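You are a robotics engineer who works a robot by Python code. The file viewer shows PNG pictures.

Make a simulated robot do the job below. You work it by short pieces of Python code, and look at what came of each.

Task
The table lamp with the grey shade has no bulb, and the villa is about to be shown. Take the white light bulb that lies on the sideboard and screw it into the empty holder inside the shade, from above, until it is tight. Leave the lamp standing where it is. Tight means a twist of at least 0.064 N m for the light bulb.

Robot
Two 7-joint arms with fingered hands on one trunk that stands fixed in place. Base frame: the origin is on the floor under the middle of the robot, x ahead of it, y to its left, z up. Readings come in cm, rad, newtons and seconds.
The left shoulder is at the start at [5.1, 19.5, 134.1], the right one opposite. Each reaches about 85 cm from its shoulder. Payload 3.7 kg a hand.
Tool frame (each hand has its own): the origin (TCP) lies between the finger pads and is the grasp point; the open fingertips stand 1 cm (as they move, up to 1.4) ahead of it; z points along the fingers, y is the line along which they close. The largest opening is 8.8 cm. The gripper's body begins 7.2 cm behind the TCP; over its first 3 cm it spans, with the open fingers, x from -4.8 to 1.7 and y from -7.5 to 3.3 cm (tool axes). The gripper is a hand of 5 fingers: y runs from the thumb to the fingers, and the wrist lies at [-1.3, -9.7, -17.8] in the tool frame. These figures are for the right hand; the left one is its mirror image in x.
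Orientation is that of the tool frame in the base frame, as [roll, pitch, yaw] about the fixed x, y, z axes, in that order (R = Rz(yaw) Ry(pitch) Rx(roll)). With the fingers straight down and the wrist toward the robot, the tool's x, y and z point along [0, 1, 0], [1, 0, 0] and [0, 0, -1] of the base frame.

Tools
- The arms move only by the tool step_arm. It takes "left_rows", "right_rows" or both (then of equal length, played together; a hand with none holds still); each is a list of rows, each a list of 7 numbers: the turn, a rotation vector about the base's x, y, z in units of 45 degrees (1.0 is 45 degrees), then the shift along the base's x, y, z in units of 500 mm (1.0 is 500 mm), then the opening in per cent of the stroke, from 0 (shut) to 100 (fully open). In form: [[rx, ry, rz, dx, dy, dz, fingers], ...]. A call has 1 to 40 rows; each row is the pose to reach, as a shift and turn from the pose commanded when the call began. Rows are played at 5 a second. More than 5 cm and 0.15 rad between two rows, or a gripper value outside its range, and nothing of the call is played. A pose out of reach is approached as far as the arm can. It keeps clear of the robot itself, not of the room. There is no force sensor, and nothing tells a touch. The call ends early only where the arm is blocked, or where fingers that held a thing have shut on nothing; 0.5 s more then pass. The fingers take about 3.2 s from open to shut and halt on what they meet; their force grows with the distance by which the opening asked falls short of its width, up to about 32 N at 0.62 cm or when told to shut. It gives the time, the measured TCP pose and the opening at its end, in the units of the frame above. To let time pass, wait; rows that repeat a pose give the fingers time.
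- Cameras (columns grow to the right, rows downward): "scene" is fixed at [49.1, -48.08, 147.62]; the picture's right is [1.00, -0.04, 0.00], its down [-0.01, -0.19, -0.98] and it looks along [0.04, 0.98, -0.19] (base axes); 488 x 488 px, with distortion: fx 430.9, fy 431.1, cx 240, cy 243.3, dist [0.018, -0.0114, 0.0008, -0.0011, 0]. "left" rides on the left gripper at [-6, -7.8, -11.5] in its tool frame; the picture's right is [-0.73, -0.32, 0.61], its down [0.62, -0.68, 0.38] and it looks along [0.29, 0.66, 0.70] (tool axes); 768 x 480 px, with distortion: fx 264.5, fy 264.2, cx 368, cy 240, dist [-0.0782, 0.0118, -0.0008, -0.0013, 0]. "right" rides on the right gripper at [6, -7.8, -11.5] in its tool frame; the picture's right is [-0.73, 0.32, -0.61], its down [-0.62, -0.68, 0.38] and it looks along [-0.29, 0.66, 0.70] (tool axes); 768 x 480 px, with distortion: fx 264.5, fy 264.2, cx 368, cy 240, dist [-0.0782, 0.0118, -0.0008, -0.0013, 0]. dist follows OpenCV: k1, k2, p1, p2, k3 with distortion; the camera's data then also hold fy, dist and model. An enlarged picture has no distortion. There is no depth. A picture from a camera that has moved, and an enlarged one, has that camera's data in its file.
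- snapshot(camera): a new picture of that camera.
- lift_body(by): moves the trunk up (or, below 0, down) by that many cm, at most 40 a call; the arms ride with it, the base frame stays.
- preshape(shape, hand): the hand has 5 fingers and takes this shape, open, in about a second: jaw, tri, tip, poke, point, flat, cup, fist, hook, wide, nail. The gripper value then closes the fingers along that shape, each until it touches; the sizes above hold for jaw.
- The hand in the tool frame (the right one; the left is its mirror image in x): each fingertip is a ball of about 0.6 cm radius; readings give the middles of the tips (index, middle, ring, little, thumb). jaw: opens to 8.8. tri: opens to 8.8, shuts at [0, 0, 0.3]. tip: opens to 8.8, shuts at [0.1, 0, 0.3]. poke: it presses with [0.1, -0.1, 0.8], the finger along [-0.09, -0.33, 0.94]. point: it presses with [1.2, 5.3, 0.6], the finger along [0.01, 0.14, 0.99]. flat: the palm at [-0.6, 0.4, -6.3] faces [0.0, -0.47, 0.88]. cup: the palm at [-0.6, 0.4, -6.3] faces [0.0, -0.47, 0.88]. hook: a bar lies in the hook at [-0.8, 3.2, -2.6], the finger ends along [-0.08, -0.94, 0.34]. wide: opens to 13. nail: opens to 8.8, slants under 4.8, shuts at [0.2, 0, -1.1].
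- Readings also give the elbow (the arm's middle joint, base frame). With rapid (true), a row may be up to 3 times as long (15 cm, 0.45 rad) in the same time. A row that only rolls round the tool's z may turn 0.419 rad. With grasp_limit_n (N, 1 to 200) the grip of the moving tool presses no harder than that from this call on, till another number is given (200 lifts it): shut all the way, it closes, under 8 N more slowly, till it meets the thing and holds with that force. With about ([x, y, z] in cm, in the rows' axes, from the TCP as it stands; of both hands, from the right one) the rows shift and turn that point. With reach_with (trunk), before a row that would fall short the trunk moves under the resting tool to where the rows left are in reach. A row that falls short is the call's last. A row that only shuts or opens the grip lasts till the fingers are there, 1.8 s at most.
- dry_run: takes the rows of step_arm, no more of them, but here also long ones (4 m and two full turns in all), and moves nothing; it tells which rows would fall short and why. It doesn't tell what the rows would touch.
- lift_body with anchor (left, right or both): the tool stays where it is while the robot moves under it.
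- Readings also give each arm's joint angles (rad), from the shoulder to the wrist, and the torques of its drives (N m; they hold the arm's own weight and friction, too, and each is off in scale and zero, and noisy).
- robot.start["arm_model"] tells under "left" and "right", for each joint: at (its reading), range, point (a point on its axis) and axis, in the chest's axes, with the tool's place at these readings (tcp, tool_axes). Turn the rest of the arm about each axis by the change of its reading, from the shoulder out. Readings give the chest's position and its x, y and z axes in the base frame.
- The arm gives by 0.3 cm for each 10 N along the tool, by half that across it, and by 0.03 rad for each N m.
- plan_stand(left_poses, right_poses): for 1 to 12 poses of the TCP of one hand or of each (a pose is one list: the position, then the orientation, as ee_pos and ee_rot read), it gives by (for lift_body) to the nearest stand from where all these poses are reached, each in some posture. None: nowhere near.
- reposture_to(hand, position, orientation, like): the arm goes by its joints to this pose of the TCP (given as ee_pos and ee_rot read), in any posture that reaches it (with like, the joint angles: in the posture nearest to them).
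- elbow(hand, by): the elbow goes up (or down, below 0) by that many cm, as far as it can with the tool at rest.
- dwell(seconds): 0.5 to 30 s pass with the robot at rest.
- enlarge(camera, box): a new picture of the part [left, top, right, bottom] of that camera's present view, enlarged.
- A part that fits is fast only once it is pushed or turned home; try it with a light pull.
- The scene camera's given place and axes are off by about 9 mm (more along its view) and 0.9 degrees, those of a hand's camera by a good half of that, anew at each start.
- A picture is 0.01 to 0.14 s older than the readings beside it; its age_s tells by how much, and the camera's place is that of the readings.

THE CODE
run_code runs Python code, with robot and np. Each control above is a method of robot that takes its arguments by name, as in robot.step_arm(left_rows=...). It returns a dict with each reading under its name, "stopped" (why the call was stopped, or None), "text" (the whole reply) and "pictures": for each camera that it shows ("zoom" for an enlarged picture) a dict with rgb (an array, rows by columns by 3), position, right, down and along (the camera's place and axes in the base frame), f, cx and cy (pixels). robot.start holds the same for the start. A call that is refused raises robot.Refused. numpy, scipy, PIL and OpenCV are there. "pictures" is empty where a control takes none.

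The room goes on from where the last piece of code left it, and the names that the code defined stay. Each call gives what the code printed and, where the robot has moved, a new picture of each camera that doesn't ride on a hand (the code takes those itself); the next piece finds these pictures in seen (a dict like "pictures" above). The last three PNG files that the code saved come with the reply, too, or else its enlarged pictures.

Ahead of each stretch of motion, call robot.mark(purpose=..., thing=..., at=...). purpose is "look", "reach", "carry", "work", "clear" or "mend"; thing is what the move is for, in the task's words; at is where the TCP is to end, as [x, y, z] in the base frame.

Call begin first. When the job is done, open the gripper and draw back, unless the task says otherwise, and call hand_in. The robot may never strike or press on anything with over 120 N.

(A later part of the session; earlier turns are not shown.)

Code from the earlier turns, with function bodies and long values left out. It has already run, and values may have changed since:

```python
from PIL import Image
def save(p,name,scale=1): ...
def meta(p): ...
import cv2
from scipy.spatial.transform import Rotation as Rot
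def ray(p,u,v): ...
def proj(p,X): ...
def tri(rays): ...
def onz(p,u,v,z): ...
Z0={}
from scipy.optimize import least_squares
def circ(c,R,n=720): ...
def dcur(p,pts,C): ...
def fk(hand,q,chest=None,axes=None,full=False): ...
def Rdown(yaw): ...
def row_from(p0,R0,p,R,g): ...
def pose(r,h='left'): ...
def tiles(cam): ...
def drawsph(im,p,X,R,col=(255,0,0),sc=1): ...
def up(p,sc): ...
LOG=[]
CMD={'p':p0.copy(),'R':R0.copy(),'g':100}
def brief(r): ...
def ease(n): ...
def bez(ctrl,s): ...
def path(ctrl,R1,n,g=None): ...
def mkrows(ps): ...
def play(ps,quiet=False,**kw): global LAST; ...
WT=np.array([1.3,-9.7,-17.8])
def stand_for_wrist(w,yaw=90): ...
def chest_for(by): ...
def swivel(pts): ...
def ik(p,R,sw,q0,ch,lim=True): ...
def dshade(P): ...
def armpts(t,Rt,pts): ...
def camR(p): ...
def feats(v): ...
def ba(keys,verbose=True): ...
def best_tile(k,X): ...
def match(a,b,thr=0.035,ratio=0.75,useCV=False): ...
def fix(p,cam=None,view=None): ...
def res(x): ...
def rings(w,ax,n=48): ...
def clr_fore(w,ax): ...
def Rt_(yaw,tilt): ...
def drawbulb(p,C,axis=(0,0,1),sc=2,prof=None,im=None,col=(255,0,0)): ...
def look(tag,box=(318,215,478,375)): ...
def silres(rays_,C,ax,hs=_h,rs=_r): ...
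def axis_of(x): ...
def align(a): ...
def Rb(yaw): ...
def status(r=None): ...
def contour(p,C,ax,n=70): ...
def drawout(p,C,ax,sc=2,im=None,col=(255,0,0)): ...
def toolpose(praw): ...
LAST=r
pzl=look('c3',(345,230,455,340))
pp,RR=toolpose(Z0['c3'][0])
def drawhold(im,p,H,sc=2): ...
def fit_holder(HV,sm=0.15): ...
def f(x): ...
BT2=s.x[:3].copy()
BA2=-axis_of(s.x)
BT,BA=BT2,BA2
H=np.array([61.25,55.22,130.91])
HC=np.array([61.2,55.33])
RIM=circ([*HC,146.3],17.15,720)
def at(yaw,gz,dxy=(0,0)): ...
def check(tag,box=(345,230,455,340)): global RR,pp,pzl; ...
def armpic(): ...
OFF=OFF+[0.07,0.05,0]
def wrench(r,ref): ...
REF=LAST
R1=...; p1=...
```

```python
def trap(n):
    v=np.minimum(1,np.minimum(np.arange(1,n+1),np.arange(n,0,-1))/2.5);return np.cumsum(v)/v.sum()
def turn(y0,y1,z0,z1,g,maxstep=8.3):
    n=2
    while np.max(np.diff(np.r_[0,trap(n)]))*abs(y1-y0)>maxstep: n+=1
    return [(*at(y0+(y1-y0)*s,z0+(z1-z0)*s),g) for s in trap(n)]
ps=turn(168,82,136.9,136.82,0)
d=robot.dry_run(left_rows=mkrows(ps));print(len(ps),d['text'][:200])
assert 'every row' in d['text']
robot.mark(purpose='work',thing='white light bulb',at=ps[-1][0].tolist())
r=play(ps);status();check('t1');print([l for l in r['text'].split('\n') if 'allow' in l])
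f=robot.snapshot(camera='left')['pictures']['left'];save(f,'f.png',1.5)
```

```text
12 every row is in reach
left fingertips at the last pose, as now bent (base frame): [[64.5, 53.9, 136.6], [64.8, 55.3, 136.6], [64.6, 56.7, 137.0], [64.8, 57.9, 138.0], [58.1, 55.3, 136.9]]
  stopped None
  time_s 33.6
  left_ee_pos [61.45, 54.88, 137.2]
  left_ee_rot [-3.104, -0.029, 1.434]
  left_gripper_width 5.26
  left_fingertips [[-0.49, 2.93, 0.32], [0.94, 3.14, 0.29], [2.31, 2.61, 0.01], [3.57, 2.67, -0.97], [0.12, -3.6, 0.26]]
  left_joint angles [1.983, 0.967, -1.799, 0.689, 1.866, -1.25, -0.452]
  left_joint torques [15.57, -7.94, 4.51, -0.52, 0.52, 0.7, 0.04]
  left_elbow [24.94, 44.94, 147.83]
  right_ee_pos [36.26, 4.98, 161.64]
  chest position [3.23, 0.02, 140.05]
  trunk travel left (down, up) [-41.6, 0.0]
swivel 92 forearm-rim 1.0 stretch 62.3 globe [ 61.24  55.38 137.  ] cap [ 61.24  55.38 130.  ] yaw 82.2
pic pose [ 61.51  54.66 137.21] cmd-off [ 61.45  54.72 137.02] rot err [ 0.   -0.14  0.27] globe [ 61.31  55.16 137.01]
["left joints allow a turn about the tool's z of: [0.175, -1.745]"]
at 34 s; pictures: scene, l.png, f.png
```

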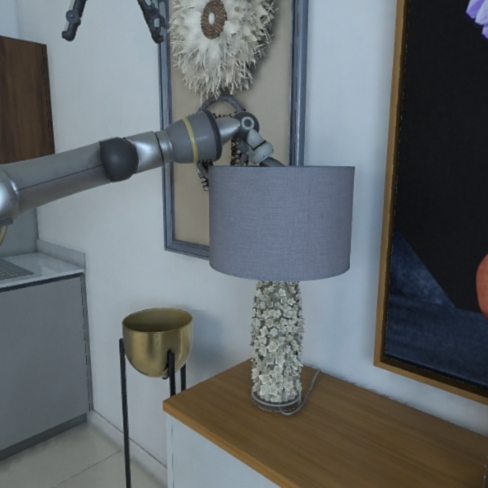

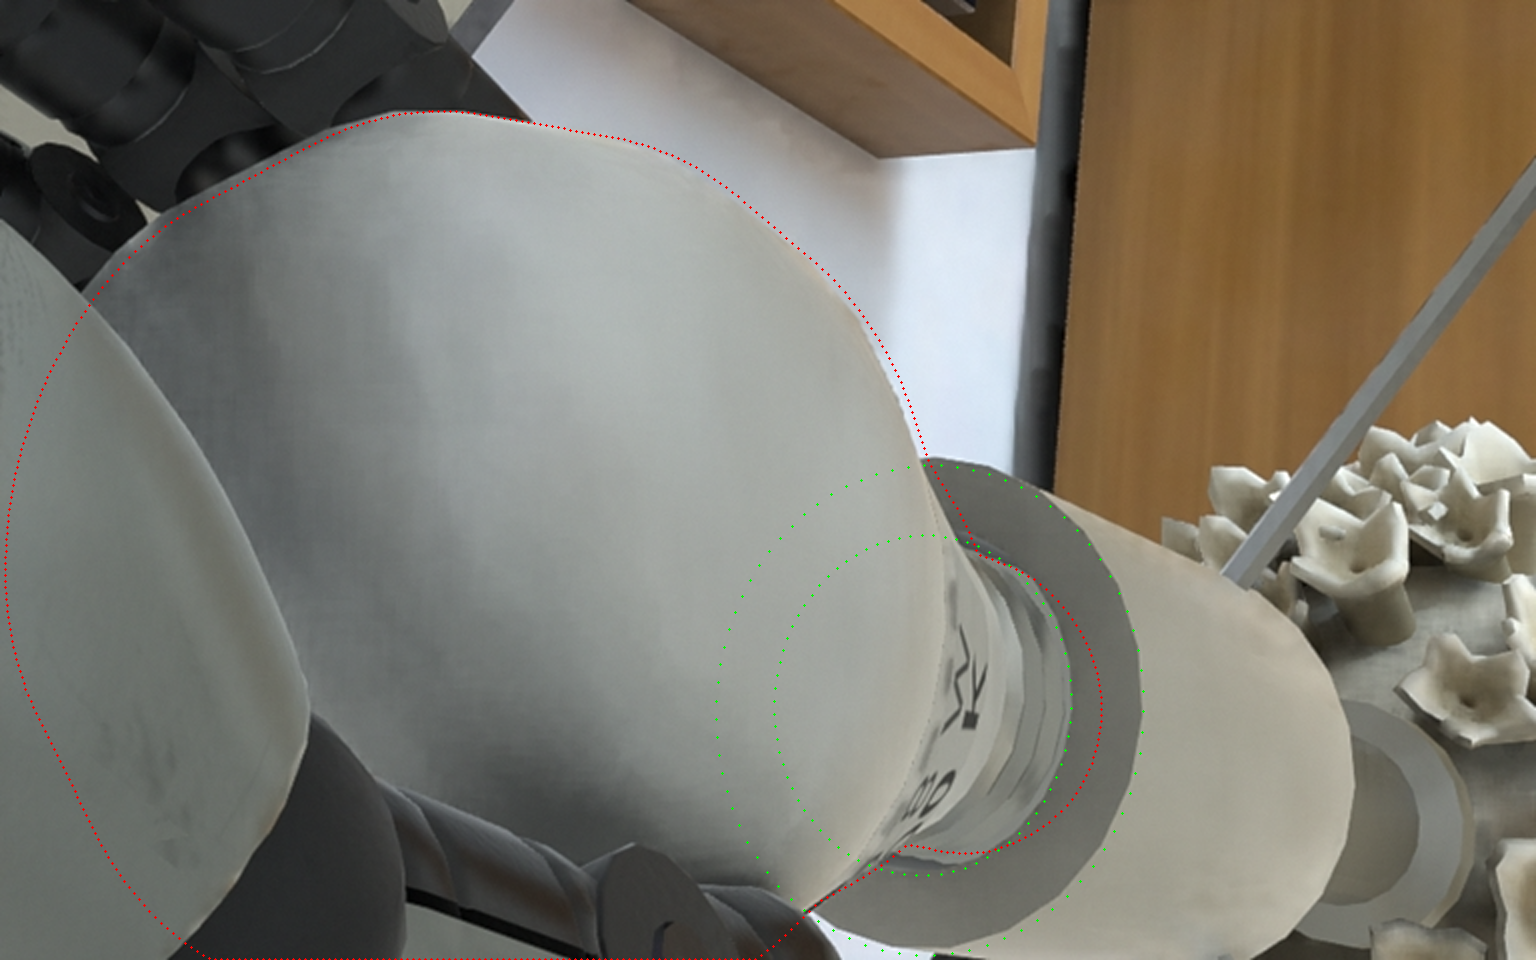

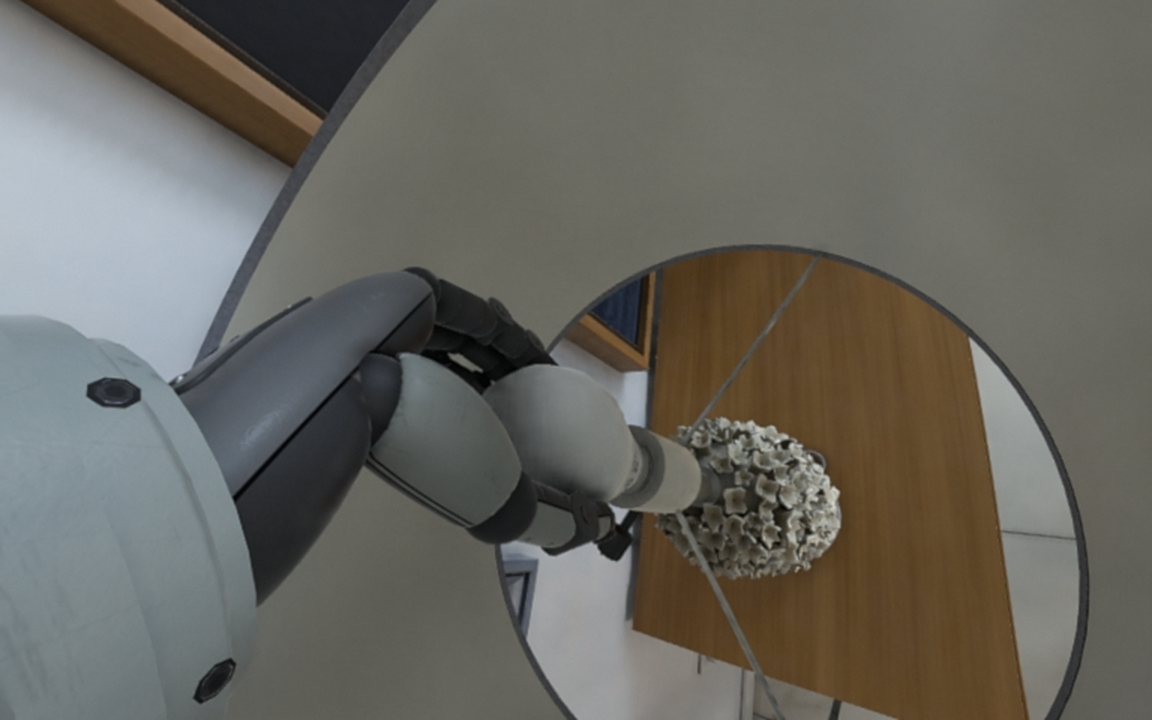

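```python
r=play([(CMD['p'],CMD['R'],88)],quiet=True);print(r['time_s'],r['left_gripper_width'],r['left_fingertips'])
r=robot.elbow(hand='left',by=5);LAST=r;brief(r);status();check('o1')
```

```text
35.1 7.77 [[-0.42, 4.42, 0.28], [0.97, 4.5, 0.33], [2.25, 4.4, 0.12], [3.64, 4.47, -1.41], [-0.04, -4.57, 0.34]]
  stopped None
  time_s 36.5
  left_ee_pos [61.59, 54.76, 136.97]
  left_ee_rot [-3.104, -0.029, 1.436]
  left_gripper_width 7.73
  left_fingertips [[-0.42, 4.42, 0.28], [0.97, 4.5, 0.33], [2.25, 4.4, 0.12], [3.64, 4.47, -1.41], [-0.01, -4.49, 0.13]]
  left_joint angles [2.218, 0.869, -2.498, 0.688, 2.412, -1.093, -0.559]
  left_joint torques [16.93, -9.62, 4.14, -4.13, 0.33, 0.56, 0.0]
  left_elbow [25.11, 43.63, 151.54]
  right_ee_pos [36.2, 4.94, 161.64]
  chest position [3.12, 0.01, 139.87]
  trunk travel left (down, up) [-41.6, 0.0]
swivel 61 forearm-rim 2.4 stretch 62.3 globe [ 61.38  55.26 136.77] cap [ 61.38  55.26 129.77] yaw 82.3
pic pose [ 61.64  54.62 137.07] cmd-off [ 61.45  54.72 137.02] rot err [ 0.07 -0.12  0.33] globe [ 61.43  55.12 136.87]
at 37 s; pictures: scene, l.png
```

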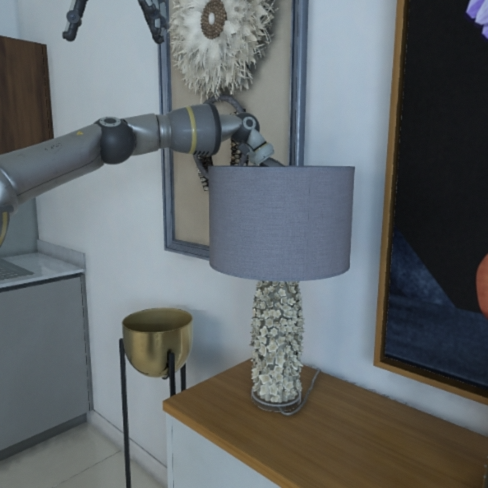

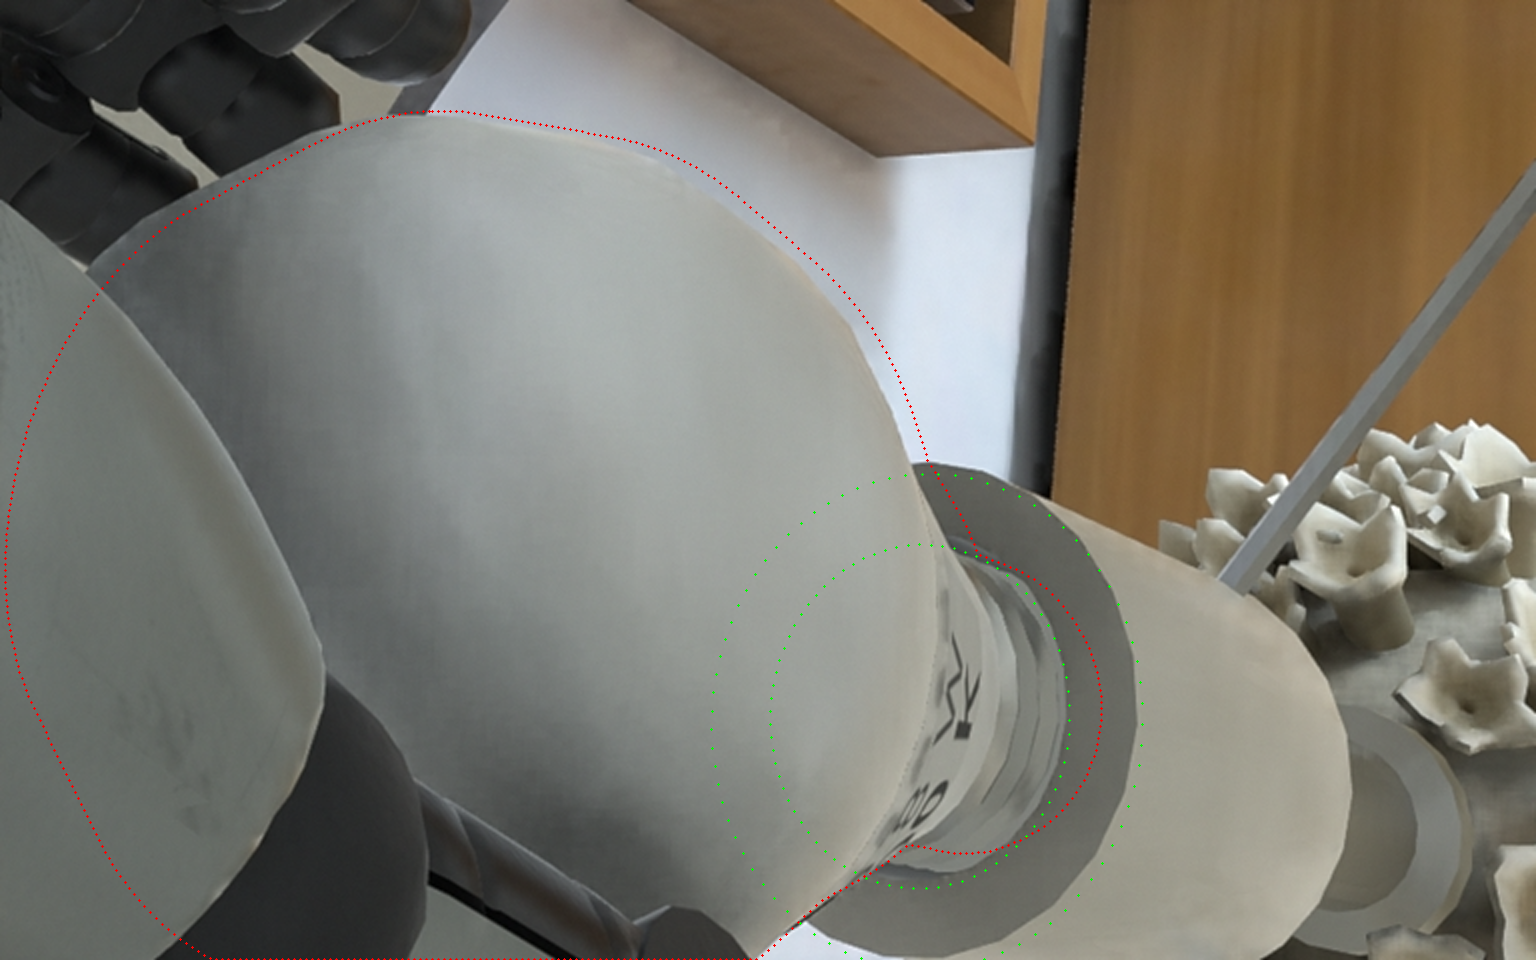

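```python
from scipy.ndimage import map_coordinates,gaussian_filter
def edges(p,pts,nrm,w=10):
    im=gaussian_filter(np.asarray(p['rgb']).astype(float),(0.8,0.8,0));s=np.arange(-w,w+.01,0.25);out=[];tg=nrm[:,::-1]*[1,-1]
    for a,n,t in zip(pts,nrm,tg):
        v=0
        for k in (-2,0,2):
            q=a+k*t+np.outer(s,n);v=v+np.stack([map_coordinates(im[...,c],[q[:,1],q[:,0]],order=1,mode='nearest') for c in range(3)],1)
        gmag=np.linalg.norm(np.gradient(v,axis=0),axis=1)*np.exp(-0.5*(s/w)**2);k=gmag.argmax();out.append(a+s[k]*n)
    return np.array(out)
UP=np.array([0,0,1.])
def measure(tag,gz0,show=None):
    p=fix(Z0[tag][0],'left');Hh=H.copy();o=np.array(p['position']);az=np.arctan2(o[1]-H[1],o[0]-H[0])
    for w in (10,4):
        tt=az+np.radians(np.linspace(-95,95,40));ring=lambda r_:Hh+r_*np.c_[np.cos(tt),np.sin(tt),0*tt]
        a=proj(p,ring(2.03));n=proj(p,ring(2.05))-a;n/=np.linalg.norm(n,axis=1,keepdims=True)
        e=edges(p,a,n,w);X=np.array([onz(p,*u,H[2]) for u in e])
        s=least_squares(lambda x:np.linalg.norm(X[:,:2]-x,axis=1)-2.03,Hh[:2],loss='cauchy',f_scale=0.02);Hh[:2]=s.x
    C=np.r_[Hh[:2],gz0];side=np.array([-np.sin(az),np.cos(az),0]);x=np.array([gz0,0.])
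    for w in (12,4):
        c=contour(p,C,UP);cen=proj(p,C)[0];ang=np.degrees(np.arctan2(-(c[:,1]-cen[1]),c[:,0]-cen[0]))
        a=c[(ang>15)&(ang<140)][::40];n=a-cen;n/=np.linalg.norm(n,axis=1,keepdims=True)
        e2=edges(p,a,n,w);rs_=[ray(p,*u) for u in e2]
        s=least_squares(lambda x:silres(rs_,np.r_[Hh[:2],x[0]]+side*x[1],UP)+0.01,x,loss='cauchy',f_scale=0.02);x=s.x;C=np.r_[Hh[:2],x[0]]+side*x[1]
    pt,Rt=toolpose(Z0[tag][0])
    print(tag,'holder',Hh[:2],'globe z %.3f side %.2f rms %.3f'%(x[0],x[1],np.median(np.abs(s.fun))),'in tool',Rt.T@(C-pt))
    if show:
        im=drawhold(drawout(p,C,UP),p,Hh);Image.fromarray(im).save(show)
    return C
for tag in ['i137.6','i137.25','i136.9','t1','o1']: C=measure(tag,{'i137.6':137.65,'i137.25':137.25}.get(tag,137.1),'l.png')
```

```text
i137.6 holder [61.32 55.16] globe z 137.630 side -0.06 rms 0.008 in tool [ 0.46 -0.23  0.26]
i137.25 holder [61.28 55.22] globe z 137.160 side 0.08 rms 0.010 in tool [ 0.49 -0.17  0.32]
i136.9 holder [61.26 55.16] globe z 137.181 side 0.01 rms 0.009 in tool [ 0.48 -0.28  0.1 ]
t1 holder [61.3  55.19] globe z 137.130 side 0.02 rms 0.009 in tool [ 0.48 -0.27  0.11]
o1 holder [61.34 55.2 ] globe z 137.137 side 0.03 rms 0.011 in tool [ 0.51 -0.35 -0.04]
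at 37 s; pictures: l.png
```

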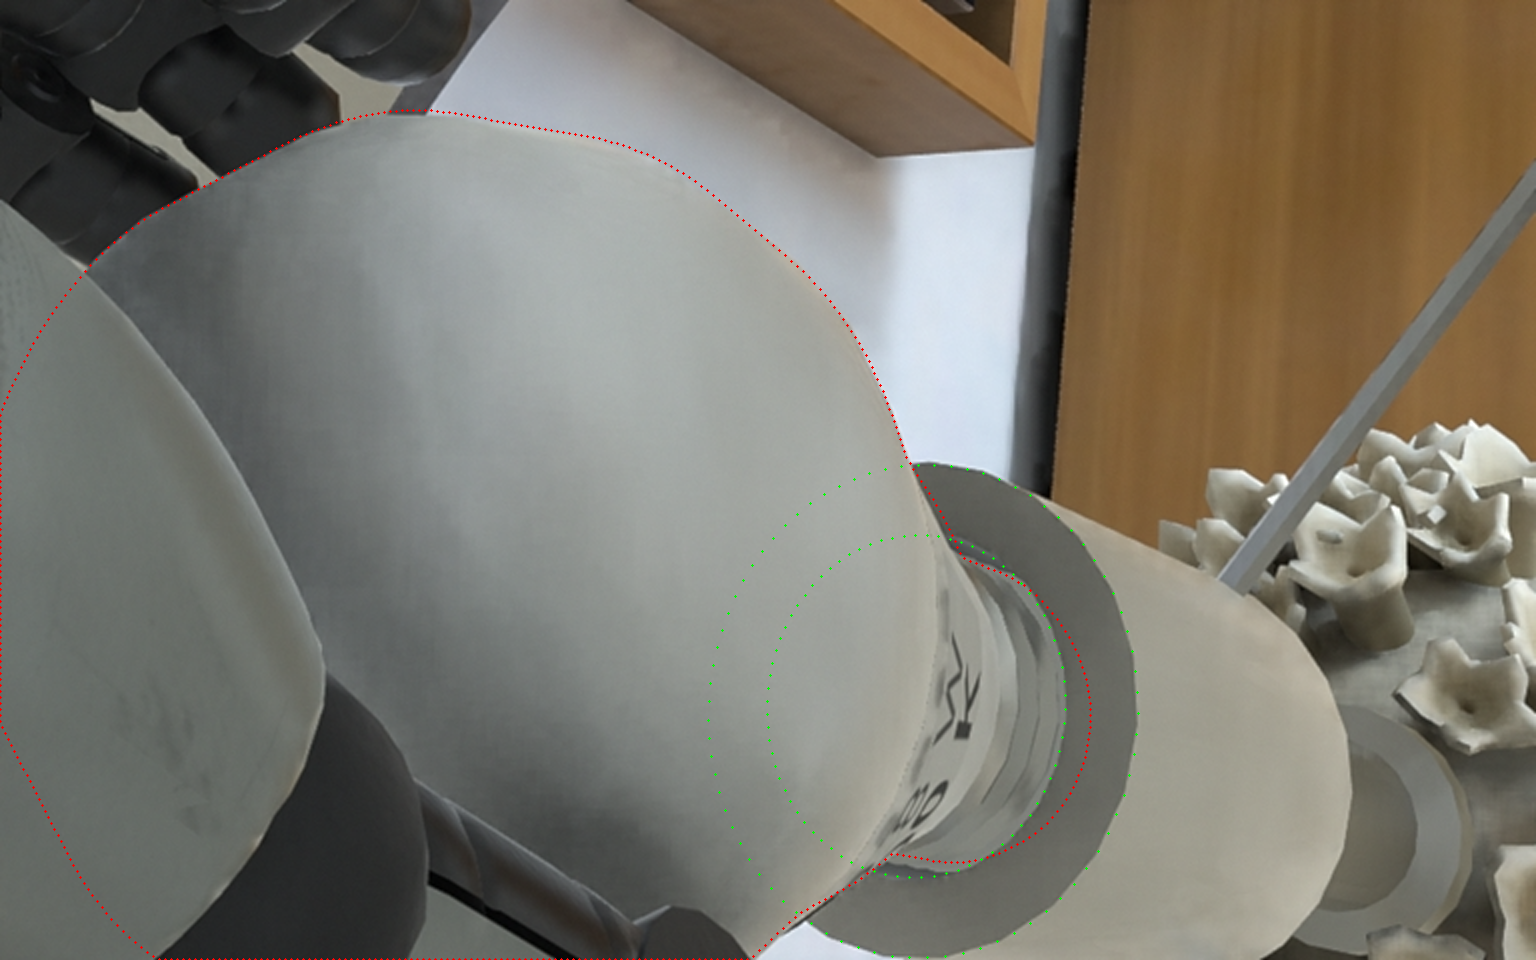

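```python
H=np.array([61.28,55.2,130.91]);OFF=np.array([0.04,0.15,-0.06])
GZ_=137.13;TOT=86
def back(y0,y1,gz):
    ps=turn(y0,y1,gz+0.03,gz,88)
    for i,g_ in zip((-3,-2,-1),(84,79,74)): ps[i]=(ps[i][0],ps[i][1],g_)
    return ps+[(ps[-1][0],ps[-1][1],0)]
robot.mark(purpose='work',thing='white light bulb',at=at(82,GZ_-0.1)[0].tolist())
r=play(back(82,168,GZ_),grasp_limit_n=7);c=status();check('b2');measure('b2',GZ_,'a.png')
assert c>1.2 and r['stopped'] is None and 4.9<r['left_gripper_width']<5.8
r=play(turn(168,82,GZ_-0.1,GZ_-0.19,0));TOT+=86;status();check('t2');C=measure('t2',GZ_-0.08,'l.png')
```

```text
stopped None
  time_s 41.0
  left_ee_pos [61.83, 55.46, 137.23]
  left_ee_rot [-3.104, -0.029, 2.931]
  left_gripper_width 5.3
  left_fingertips [[-0.52, 2.86, 0.25], [0.87, 2.96, 0.31], [2.3, 2.61, -0.03], [3.58, 2.68, -1.03], [-0.13, -3.61, 0.28]]
  left_joint angles [2.037, 0.735, -2.108, 0.665, 1.367, -1.508, 1.194]
  left_joint torques [20.19, -7.07, 3.96, -2.62, -0.17, 0.29, 0.01]
  left_elbow [29.92, 39.98, 150.2]
  right_ee_pos [36.19, 4.95, 161.65]
  chest position [3.25, 0.0, 139.77]
  trunk travel left (down, up) [-41.6, 0.0]
swivel 72 forearm-rim 2.0 stretch 62.5 globe [ 61.32  55.29 137.03] cap [ 61.31  55.29 130.03] yaw 167.9
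pic pose [ 61.89  55.36 137.39] cmd-off [ 61.79  55.37 137.33] rot err [ 0.07 -0.01  0.11] globe [ 61.38  55.19 137.19]
b2 holder [61.32 55.13] globe z 137.157 side 0.02 rms 0.010 in tool [ 0.49 -0.33  0.26]
  stopped None
  time_s 43.8
  left_ee_pos [61.54, 54.83, 137.13]
  left_ee_rot [-3.107, -0.029, 1.431]
  left_gripper_width 5.24
  left_fingertips [[-0.47, 2.81, 0.31], [0.87, 2.96, 0.31], [2.3, 2.61, -0.03], [3.58, 2.53, -1.02], [-0.04, -3.68, 0.25]]
  left_joint angles [1.97, 0.967, -1.766, 0.684, 1.847, -1.257, -0.457]
  left_joint torques [17.28, -6.81, 4.54, -0.56, 0.22, 0.66, 0.09]
  left_elbow [25.12, 44.98, 147.67]
  right_ee_pos [36.19, 4.92, 161.65]
  chest position [3.24, -0.03, 139.81]
  trunk travel left (down, up) [-41.6, 0.0]
swivel 93 forearm-rim 0.8 stretch 62.3 globe [ 61.34  55.33 136.93] cap [ 61.36  55.33 129.93] yaw 82.0
pic pose [ 61.55  54.8  137.14] cmd-off [ 61.48  54.7  137.14] rot err [-0.02 -0.22  0.05] globe [ 61.35  55.29 136.94]
t2 holder [61.21 55.29] globe z 137.007 side 0.00 rms 0.008 in tool [ 0.44 -0.4   0.16]
at 44 s; pictures: scene, a.png, l.png
```

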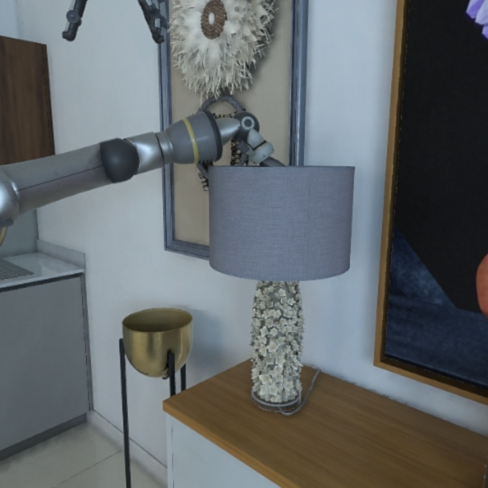

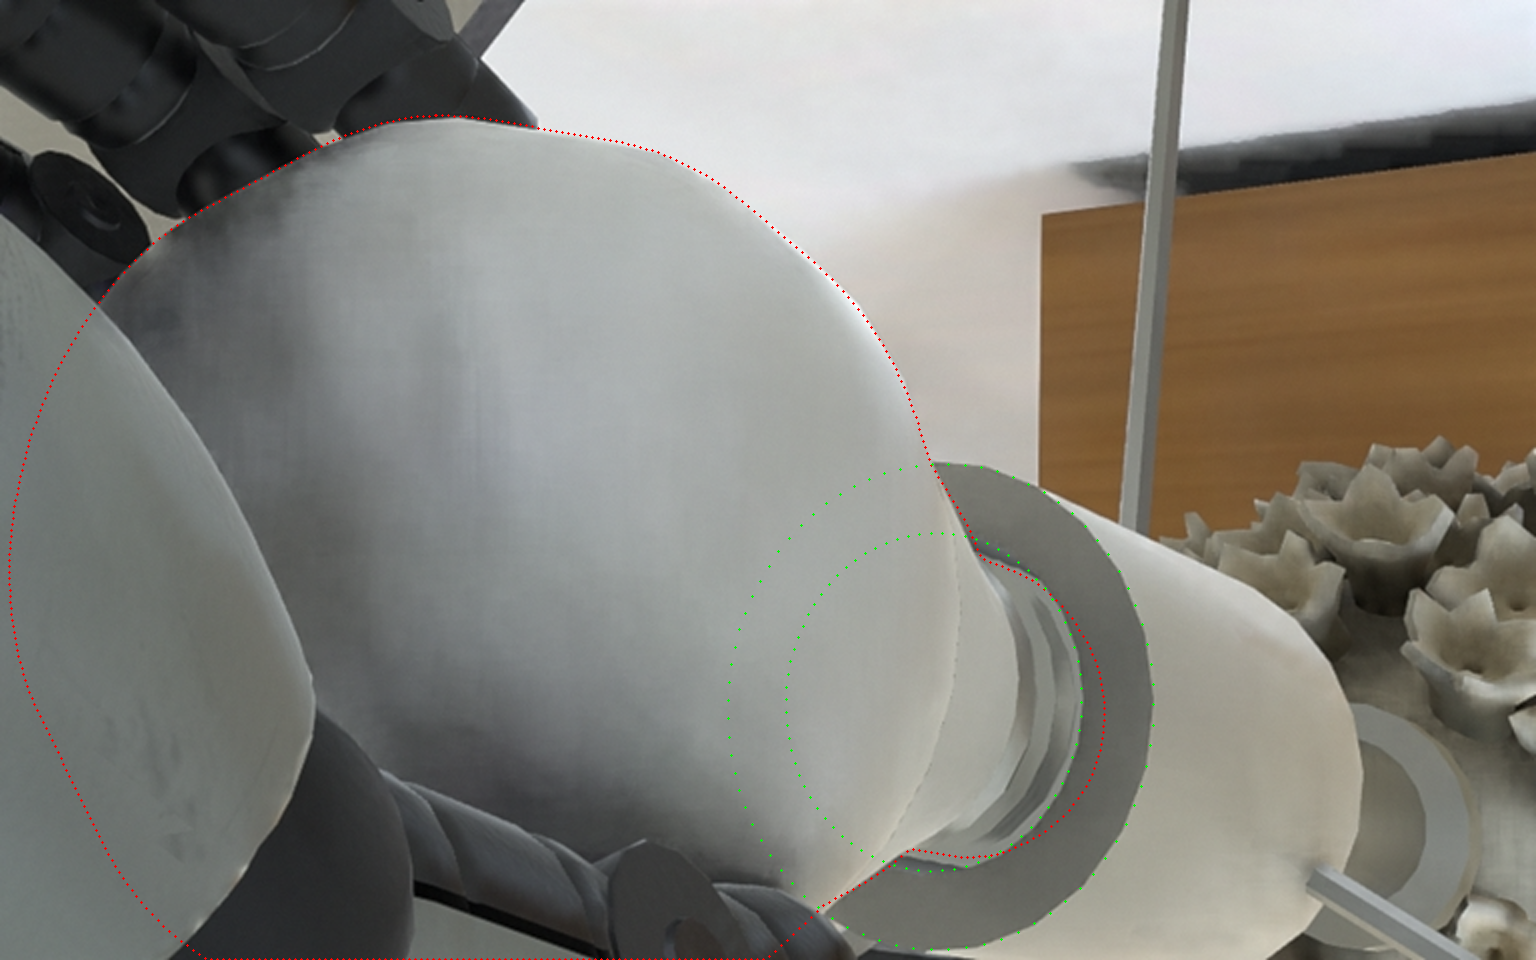

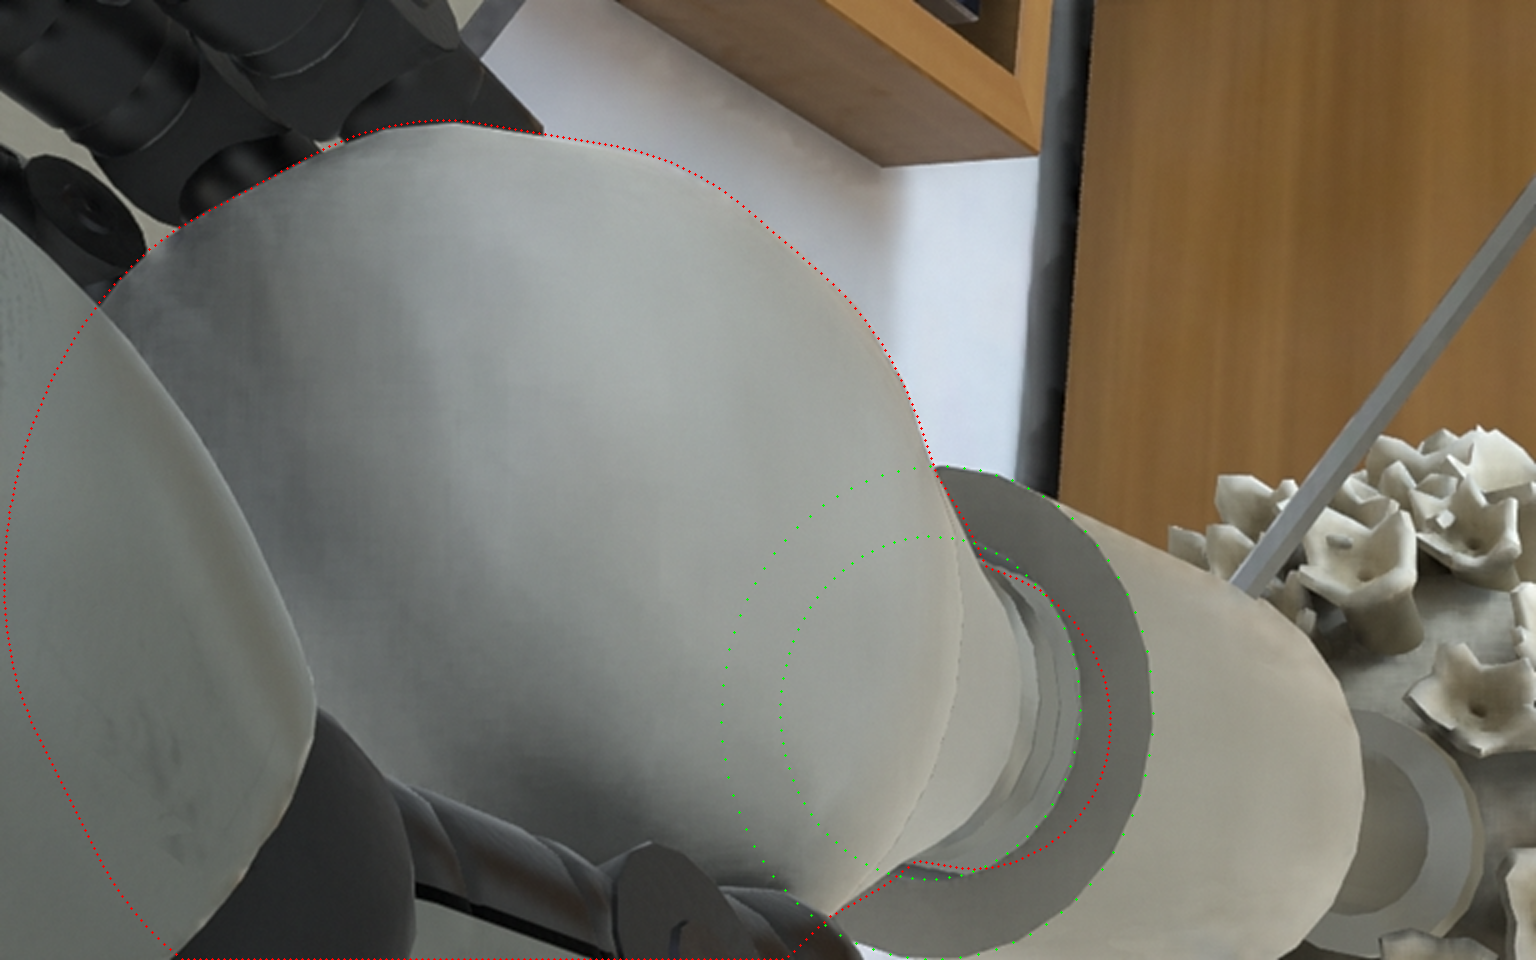

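```python
chT=(np.array(LAST['chest position']),np.array(LAST['chest axes']))
def ik3(p,R,q3):
    def f(q):
        t,Rt=fk('left',q,*chT);return np.r_[t-p,20*Rot.from_matrix(Rt@R.T).as_rotvec(),5*(q[2]-q3)]
    q=least_squares(f,[2,0.9,q3,0.8,1.5,-1.3,0.5]).x
    t,Rt,pts=fk('left',q,*chT,True);ax=pts[4]-pts[5];ax/=np.linalg.norm(ax);return clr_fore(pts[5],ax),np.degrees(swivel(pts))
for q3 in [-2.5,-2.15,-1.8,-1.48]:
    print(q3,['%d: %.1f (%.0f)'%(y,*ik3(*at(y,137.0),q3)) for y in [82,100,125,150,168]])
```

```text
-2.5 ['82: 2.5 (61)', '100: 2.6 (63)', '125: 2.9 (62)', '150: 3.2 (57)', '168: 3.0 (53)']
-2.15 ['82: 1.8 (77)', '100: 1.9 (79)', '125: 2.0 (77)', '150: 2.1 (74)', '168: 2.0 (70)']
-1.8 ['82: 0.9 (92)', '100: 1.0 (92)', '125: 1.0 (91)', '150: 0.9 (89)', '168: 0.8 (87)']
-1.48 ['82: 0.0 (105)', '100: 0.0 (104)', '125: -0.1 (103)', '150: -0.3 (102)', '168: -0.4 (101)']
at 44 s; pictures: none, as the robot has not moved
```

```python
GZ_=137.03;UPG=0.5;N=2;HIST=[]
def cycle(lift=1.0,y0=168,y1=82,force=7,press=0.08):
    global N,GZ_,TOT,LAST,YAW
    N+=1
    ps=turn(YAW,y0,0,0,88);n=len(ps);z0=CMD['p'][2]-ps[0][0][2];z1=GZ_+UPG+lift
    ps=[(p+[0,0,z0+(z1-z0)*min(1,(i+1)/(0.6*n))],R,g_) for i,(p,R,g_) in enumerate(ps)]
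    r=play([(CMD['p'],CMD['R'],88)]+ps,quiet=True);c=status();assert r['stopped'] is None and c>0.6
    LAST=robot.elbow(hand='left',by=6);assert LAST['stopped'] is None,LAST['text']
    ps=[(*at(y0,GZ_+UPG+lift*a),g_) for a,g_ in ((0.6,83),(0.15,78),(0,74),(0,0))]
    r=play(ps,quiet=True,grasp_limit_n=force);c=status();print(r['left_gripper_width'],r['left_fingertips'],r['left_joint torques'])
    look('b%d'%N,(345,230,455,340));Cb=measure('b%d'%N,GZ_,'a.png')
    assert c>1.8 and r['stopped'] is None and 4.7<r['left_gripper_width']<5.8
    dz=0.363*(y0-y1)/360
    r=play(turn(y0,y1,GZ_+UPG-press,GZ_+UPG-press-dz,0),quiet=True);YAW=y1;TOT+=y0-y1;c=status();print(r['time_s'],r['left_gripper_width'],r['left_fingertips'],r['left_joint torques'])
    look('t%d'%N,(345,230,455,340));Ct=measure('t%d'%N,GZ_-dz,'l.png')
    HIST.append((N,TOT,Cb[2],Ct[2]));GZ_=0.5*(GZ_-dz)+0.5*Ct[2]
    assert r['stopped'] is None
    return Cb[2],Ct[2]
YAW=82
robot.mark(purpose='work',thing='white light bulb',at=at(82,GZ_+UPG-0.2)[0].tolist())
a,b=cycle(lift=1.5)
if a-b>0.04: cycle()
print(HIST)
```

```text
swivel 73 forearm-rim 3.4 stretch 63.1 globe [ 61.18  55.22 139.04] cap [ 61.17  55.19 132.04] yaw 168.4
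swivel 57 forearm-rim 3.4 stretch 62.6 globe [ 61.32  55.09 137.58] cap [ 61.29  55.06 130.58] yaw 168.0
5.2 [[-0.5, 3.12, 0.31], [0.99, 3.26, 0.28], [2.38, 2.7, -0.06], [3.52, 2.74, -0.98], [-0.05, -3.28, 0.25]] [19.56, -6.45, 3.02, -4.0, -0.36, 0.44, 0.06]
b3 holder [61.21 55.09] globe z 137.008 side 0.01 rms 0.009 in tool [ 0.45 -0.16  0.74]
swivel 92 forearm-rim 1.4 stretch 62.5 globe [ 61.1   55.28 137.46] cap [ 61.1   55.28 130.46] yaw 81.8
54.3 5.4 [[-0.47, 3.06, 0.36], [0.83, 3.22, 0.39], [2.45, 2.5, -0.02], [3.52, 2.74, -0.98], [-0.02, -3.49, 0.27]] [16.19, -7.74, 4.13, -0.69, 0.28, 0.8, 0.08]
t3 holder [61.34 55.24] globe z 136.948 side 0.00 rms 0.007 in tool [ 0.47 -0.25  0.75]
swivel 73 forearm-rim 3.0 stretch 62.8 globe [ 61.4   55.29 138.5 ] cap [ 61.41  55.26 131.5 ] yaw 168.0
swivel 58 forearm-rim 3.1 stretch 62.6 globe [ 61.31  55.3  137.38] cap [ 61.32  55.28 130.38] yaw 168.2
5.49 [[-0.47, 2.93, 0.31], [0.9, 3.17, 0.32], [2.32, 2.65, -0.01], [3.55, 2.83, -1.01], [0.05, -3.54, 0.29]] [19.91, -6.44, 3.25, -3.96, -0.26, 0.44, 0.03]
b4 holder [61.24 55.18] globe z 136.938 side 0.01 rms 0.009 in tool [ 0.46 -0.27  0.7 ]
swivel 93 forearm-rim 1.2 stretch 62.3 globe [ 61.31  55.29 137.3 ] cap [ 61.31  55.29 130.3 ] yaw 81.9
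65.4 5.49 [[-0.49, 2.99, 0.47], [0.95, 3.13, 0.29], [2.32, 2.65, -0.01], [3.48, 2.63, -1.09], [-0.04, -3.61, 0.27]] [17.23, -7.35, 4.3, -0.23, 0.36, 0.5, 0.11]
t4 holder [61.2  55.33] globe z 136.837 side 0.02 rms 0.007 in tool [ 0.45 -0.31  0.67]
[(3, 258, np.float64(137.00825513051598), np.float64(136.94781091096388)), (4, 344, np.float64(136.9380318157367), np.float64(136.8372554375229))]
at 65 s; pictures: scene, a.png, l.png
```

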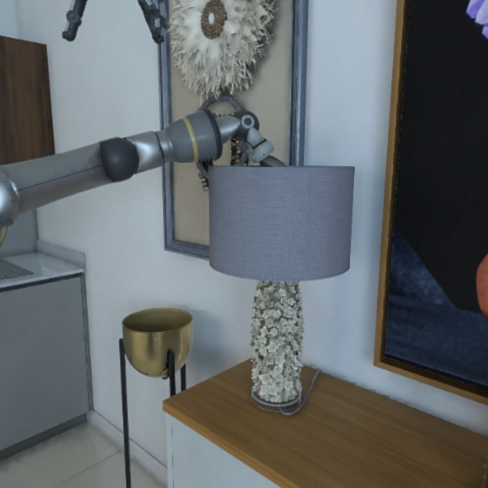

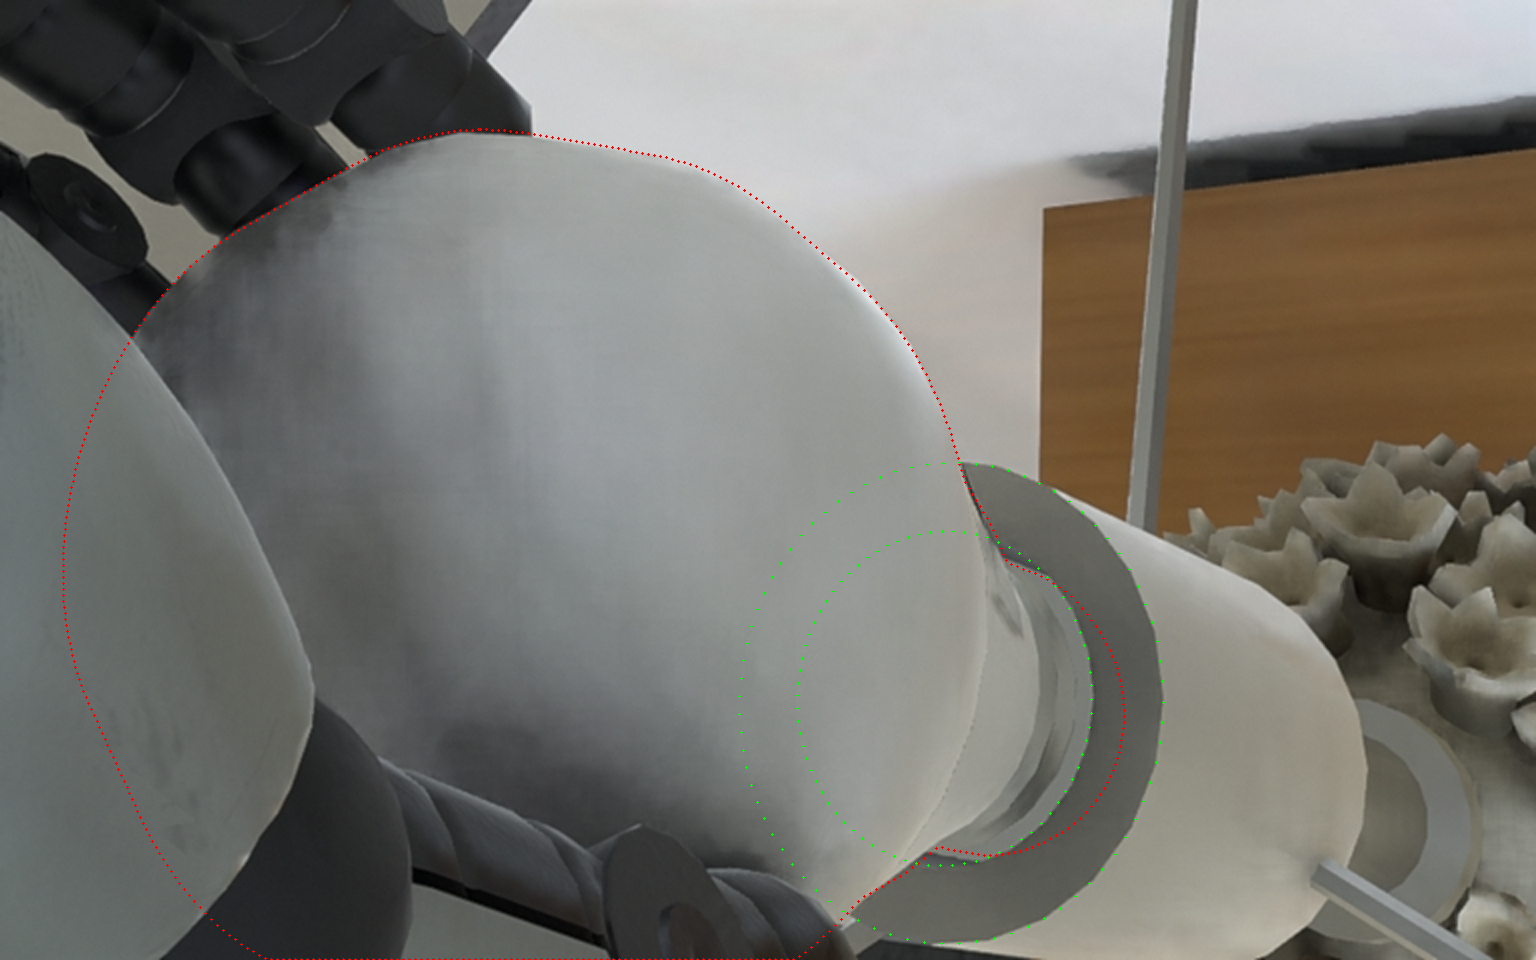

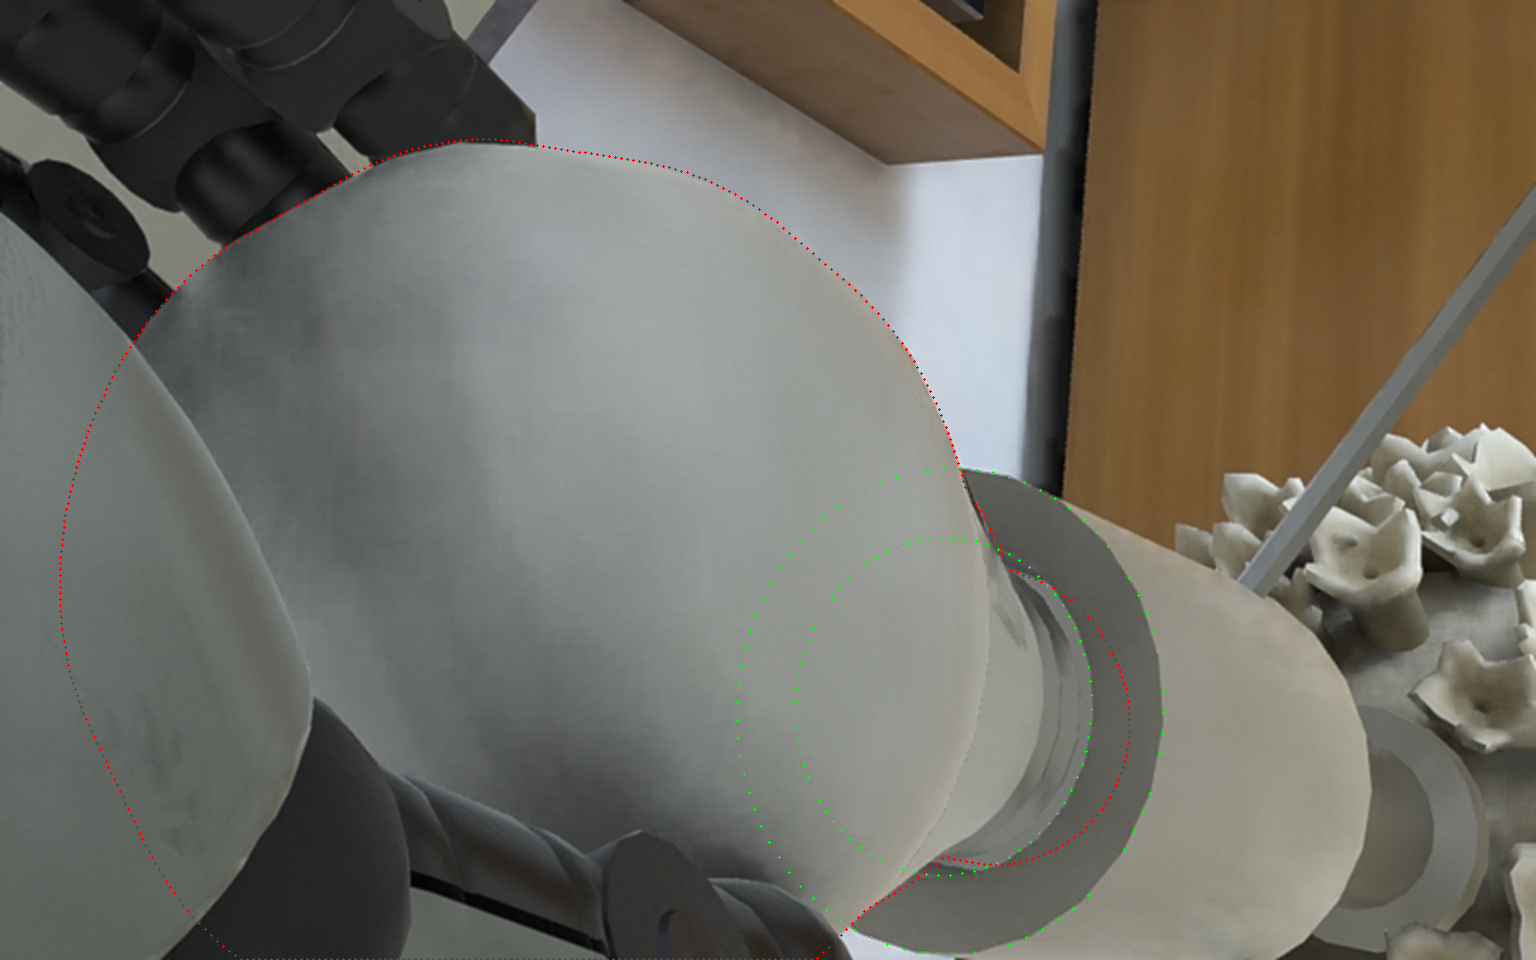

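```python
UPG=0.8
ps=turn(82,128,0,0,88);n=len(ps);z0=CMD['p'][2]-ps[0][0][2];z1=GZ_+UPG
ps=[(p+[0,0,z0+(z1-z0)*min(1,(i+1)/3)],R,g_) for i,(p,R,g_) in enumerate(ps)]
r=play([(CMD['p'],CMD['R'],88)]+ps,quiet=True);print(r['left_joint angles']);status()
ps=turn(128,168,z1,z1,88)
for i,g_ in zip((-3,-2,-1),(84,79,74)): ps[i]=(ps[i][0],ps[i][1],g_)
r=play(ps+[(ps[-1][0],ps[-1][1],0)],grasp_limit_n=7);status()
N=5;look('b5',(345,230,455,340));measure('b5',GZ_,'a.png')
for l in LOG: print(l['left_ee_pos'],round(np.degrees(l['left_ee_rot'][2])),l['left_joint angles'])
```

```text
[2.131, 0.951, -2.054, 0.93, 1.473, -1.246, 0.609]
swivel 81 forearm-rim 2.4 stretch 59.9 globe [ 61.13  55.3  137.62] cap [ 61.15  55.28 130.62] yaw 128.1
  stopped None
  time_s 72.3
  left_ee_pos [61.77, 55.44, 137.69]
  left_ee_rot [-3.101, -0.023, 2.933]
  left_gripper_width 5.33
  left_fingertips [[-0.5, 3.06, 0.29], [0.92, 3.14, 0.32], [2.38, 2.58, -0.06], [3.51, 2.7, -1.05], [0.06, -3.39, 0.27]]
  left_joint angles [2.054, 0.726, -2.138, 0.654, 1.396, -1.506, 1.187]
  left_joint torques [19.15, -6.99, 3.89, -2.83, -0.13, 0.21, 0.0]
  left_elbow [29.62, 40.08, 150.69]
  right_ee_pos [36.11, 4.96, 161.75]
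  chest position [3.16, -0.07, 139.98]
  trunk travel left (down, up) [-41.6, 0.0]
swivel 71 forearm-rim 2.4 stretch 62.5 globe [ 61.26  55.27 137.49] cap [ 61.29  55.24 130.49] yaw 168.0
b5 holder [61.32 55.07] globe z 136.785 side -0.02 rms 0.007 in tool [ 0.4  -0.32  0.92]
[76.21, 25.35, 101.94] 120 [1.494, 0.538, -1.243, 1.089, 0.744, -1.328, 1.072]
[76.56, 26.74, 94.27] 120 [1.391, 0.51, -1.276, 0.977, 0.702, -1.166, 1.087]
[76.43, 26.37, 94.33] 120 [1.391, 0.511, -1.274, 0.99, 0.7, -1.175, 1.094]
[54.13, 25.11, 125.85] 120 [2.096, 0.963, -1.401, 1.955, 1.29, -1.862, 1.379]
[53.43, 49.42, 156.71] 138 [2.389, 0.883, -1.794, 0.974, 1.297, -1.782, 0.744]
[61.51, 55.26, 140.81] 168 [2.075, 0.677, -2.129, 0.557, 1.398, -1.548, 1.108]
[61.83, 55.43, 138.28] 168 [2.054, 0.723, -2.121, 0.648, 1.381, -1.52, 1.18]
[61.72, 55.35, 137.81] 168 [2.049, 0.73, -2.121, 0.658, 1.377, -1.515, 1.187]
[61.88, 55.44, 137.42] 168 [2.04, 0.728, -2.117, 0.656, 1.377, -1.51, 1.19]
[61.83, 55.44, 137.23] 168 [2.037, 0.733, -2.115, 0.663, 1.375, -1.506, 1.196]
[61.45, 54.88, 137.2] 82 [1.983, 0.967, -1.799, 0.689, 1.866, -1.25, -0.452]
[61.59, 54.77, 137.02] 82 [1.981, 0.967, -1.801, 0.691, 1.864, -1.246, -0.449]
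[61.83, 55.46, 137.23] 168 [2.037, 0.735, -2.108, 0.665, 1.367, -1.508, 1.194]
[61.54, 54.83, 137.13] 82 [1.97, 0.967, -1.766, 0.684, 1.847, -1.257, -0.457]
[61.69, 55.39, 139.24] 168 [2.044, 0.695, -2.094, 0.576, 1.374, -1.534, 1.138]
[61.83, 55.26, 137.78] 168 [2.121, 0.672, -2.416, 0.642, 1.627, -1.431, 1.187]
[61.3, 54.78, 137.66] 82 [1.991, 0.955, -1.805, 0.665, 1.874, -1.262, -0.468]
[61.91, 55.46, 138.7] 168 [2.04, 0.714, -2.086, 0.614, 1.361, -1.525, 1.157]
[61.82, 55.47, 137.58] 168 [2.114, 0.682, -2.384, 0.651, 1.595, -1.435, 1.196]
[61.51, 54.79, 137.5] 82 [1.981, 0.962, -1.778, 0.679, 1.85, -1.262, -0.456]
[61.63, 55.1, 137.82] 128 [2.131, 0.951, -2.054, 0.93, 1.473, -1.246, 0.609]
[61.77, 55.44, 137.69] 168 [2.054, 0.726, -2.138, 0.654, 1.396, -1.506, 1.187]
at 72 s; pictures: scene, a.png
```

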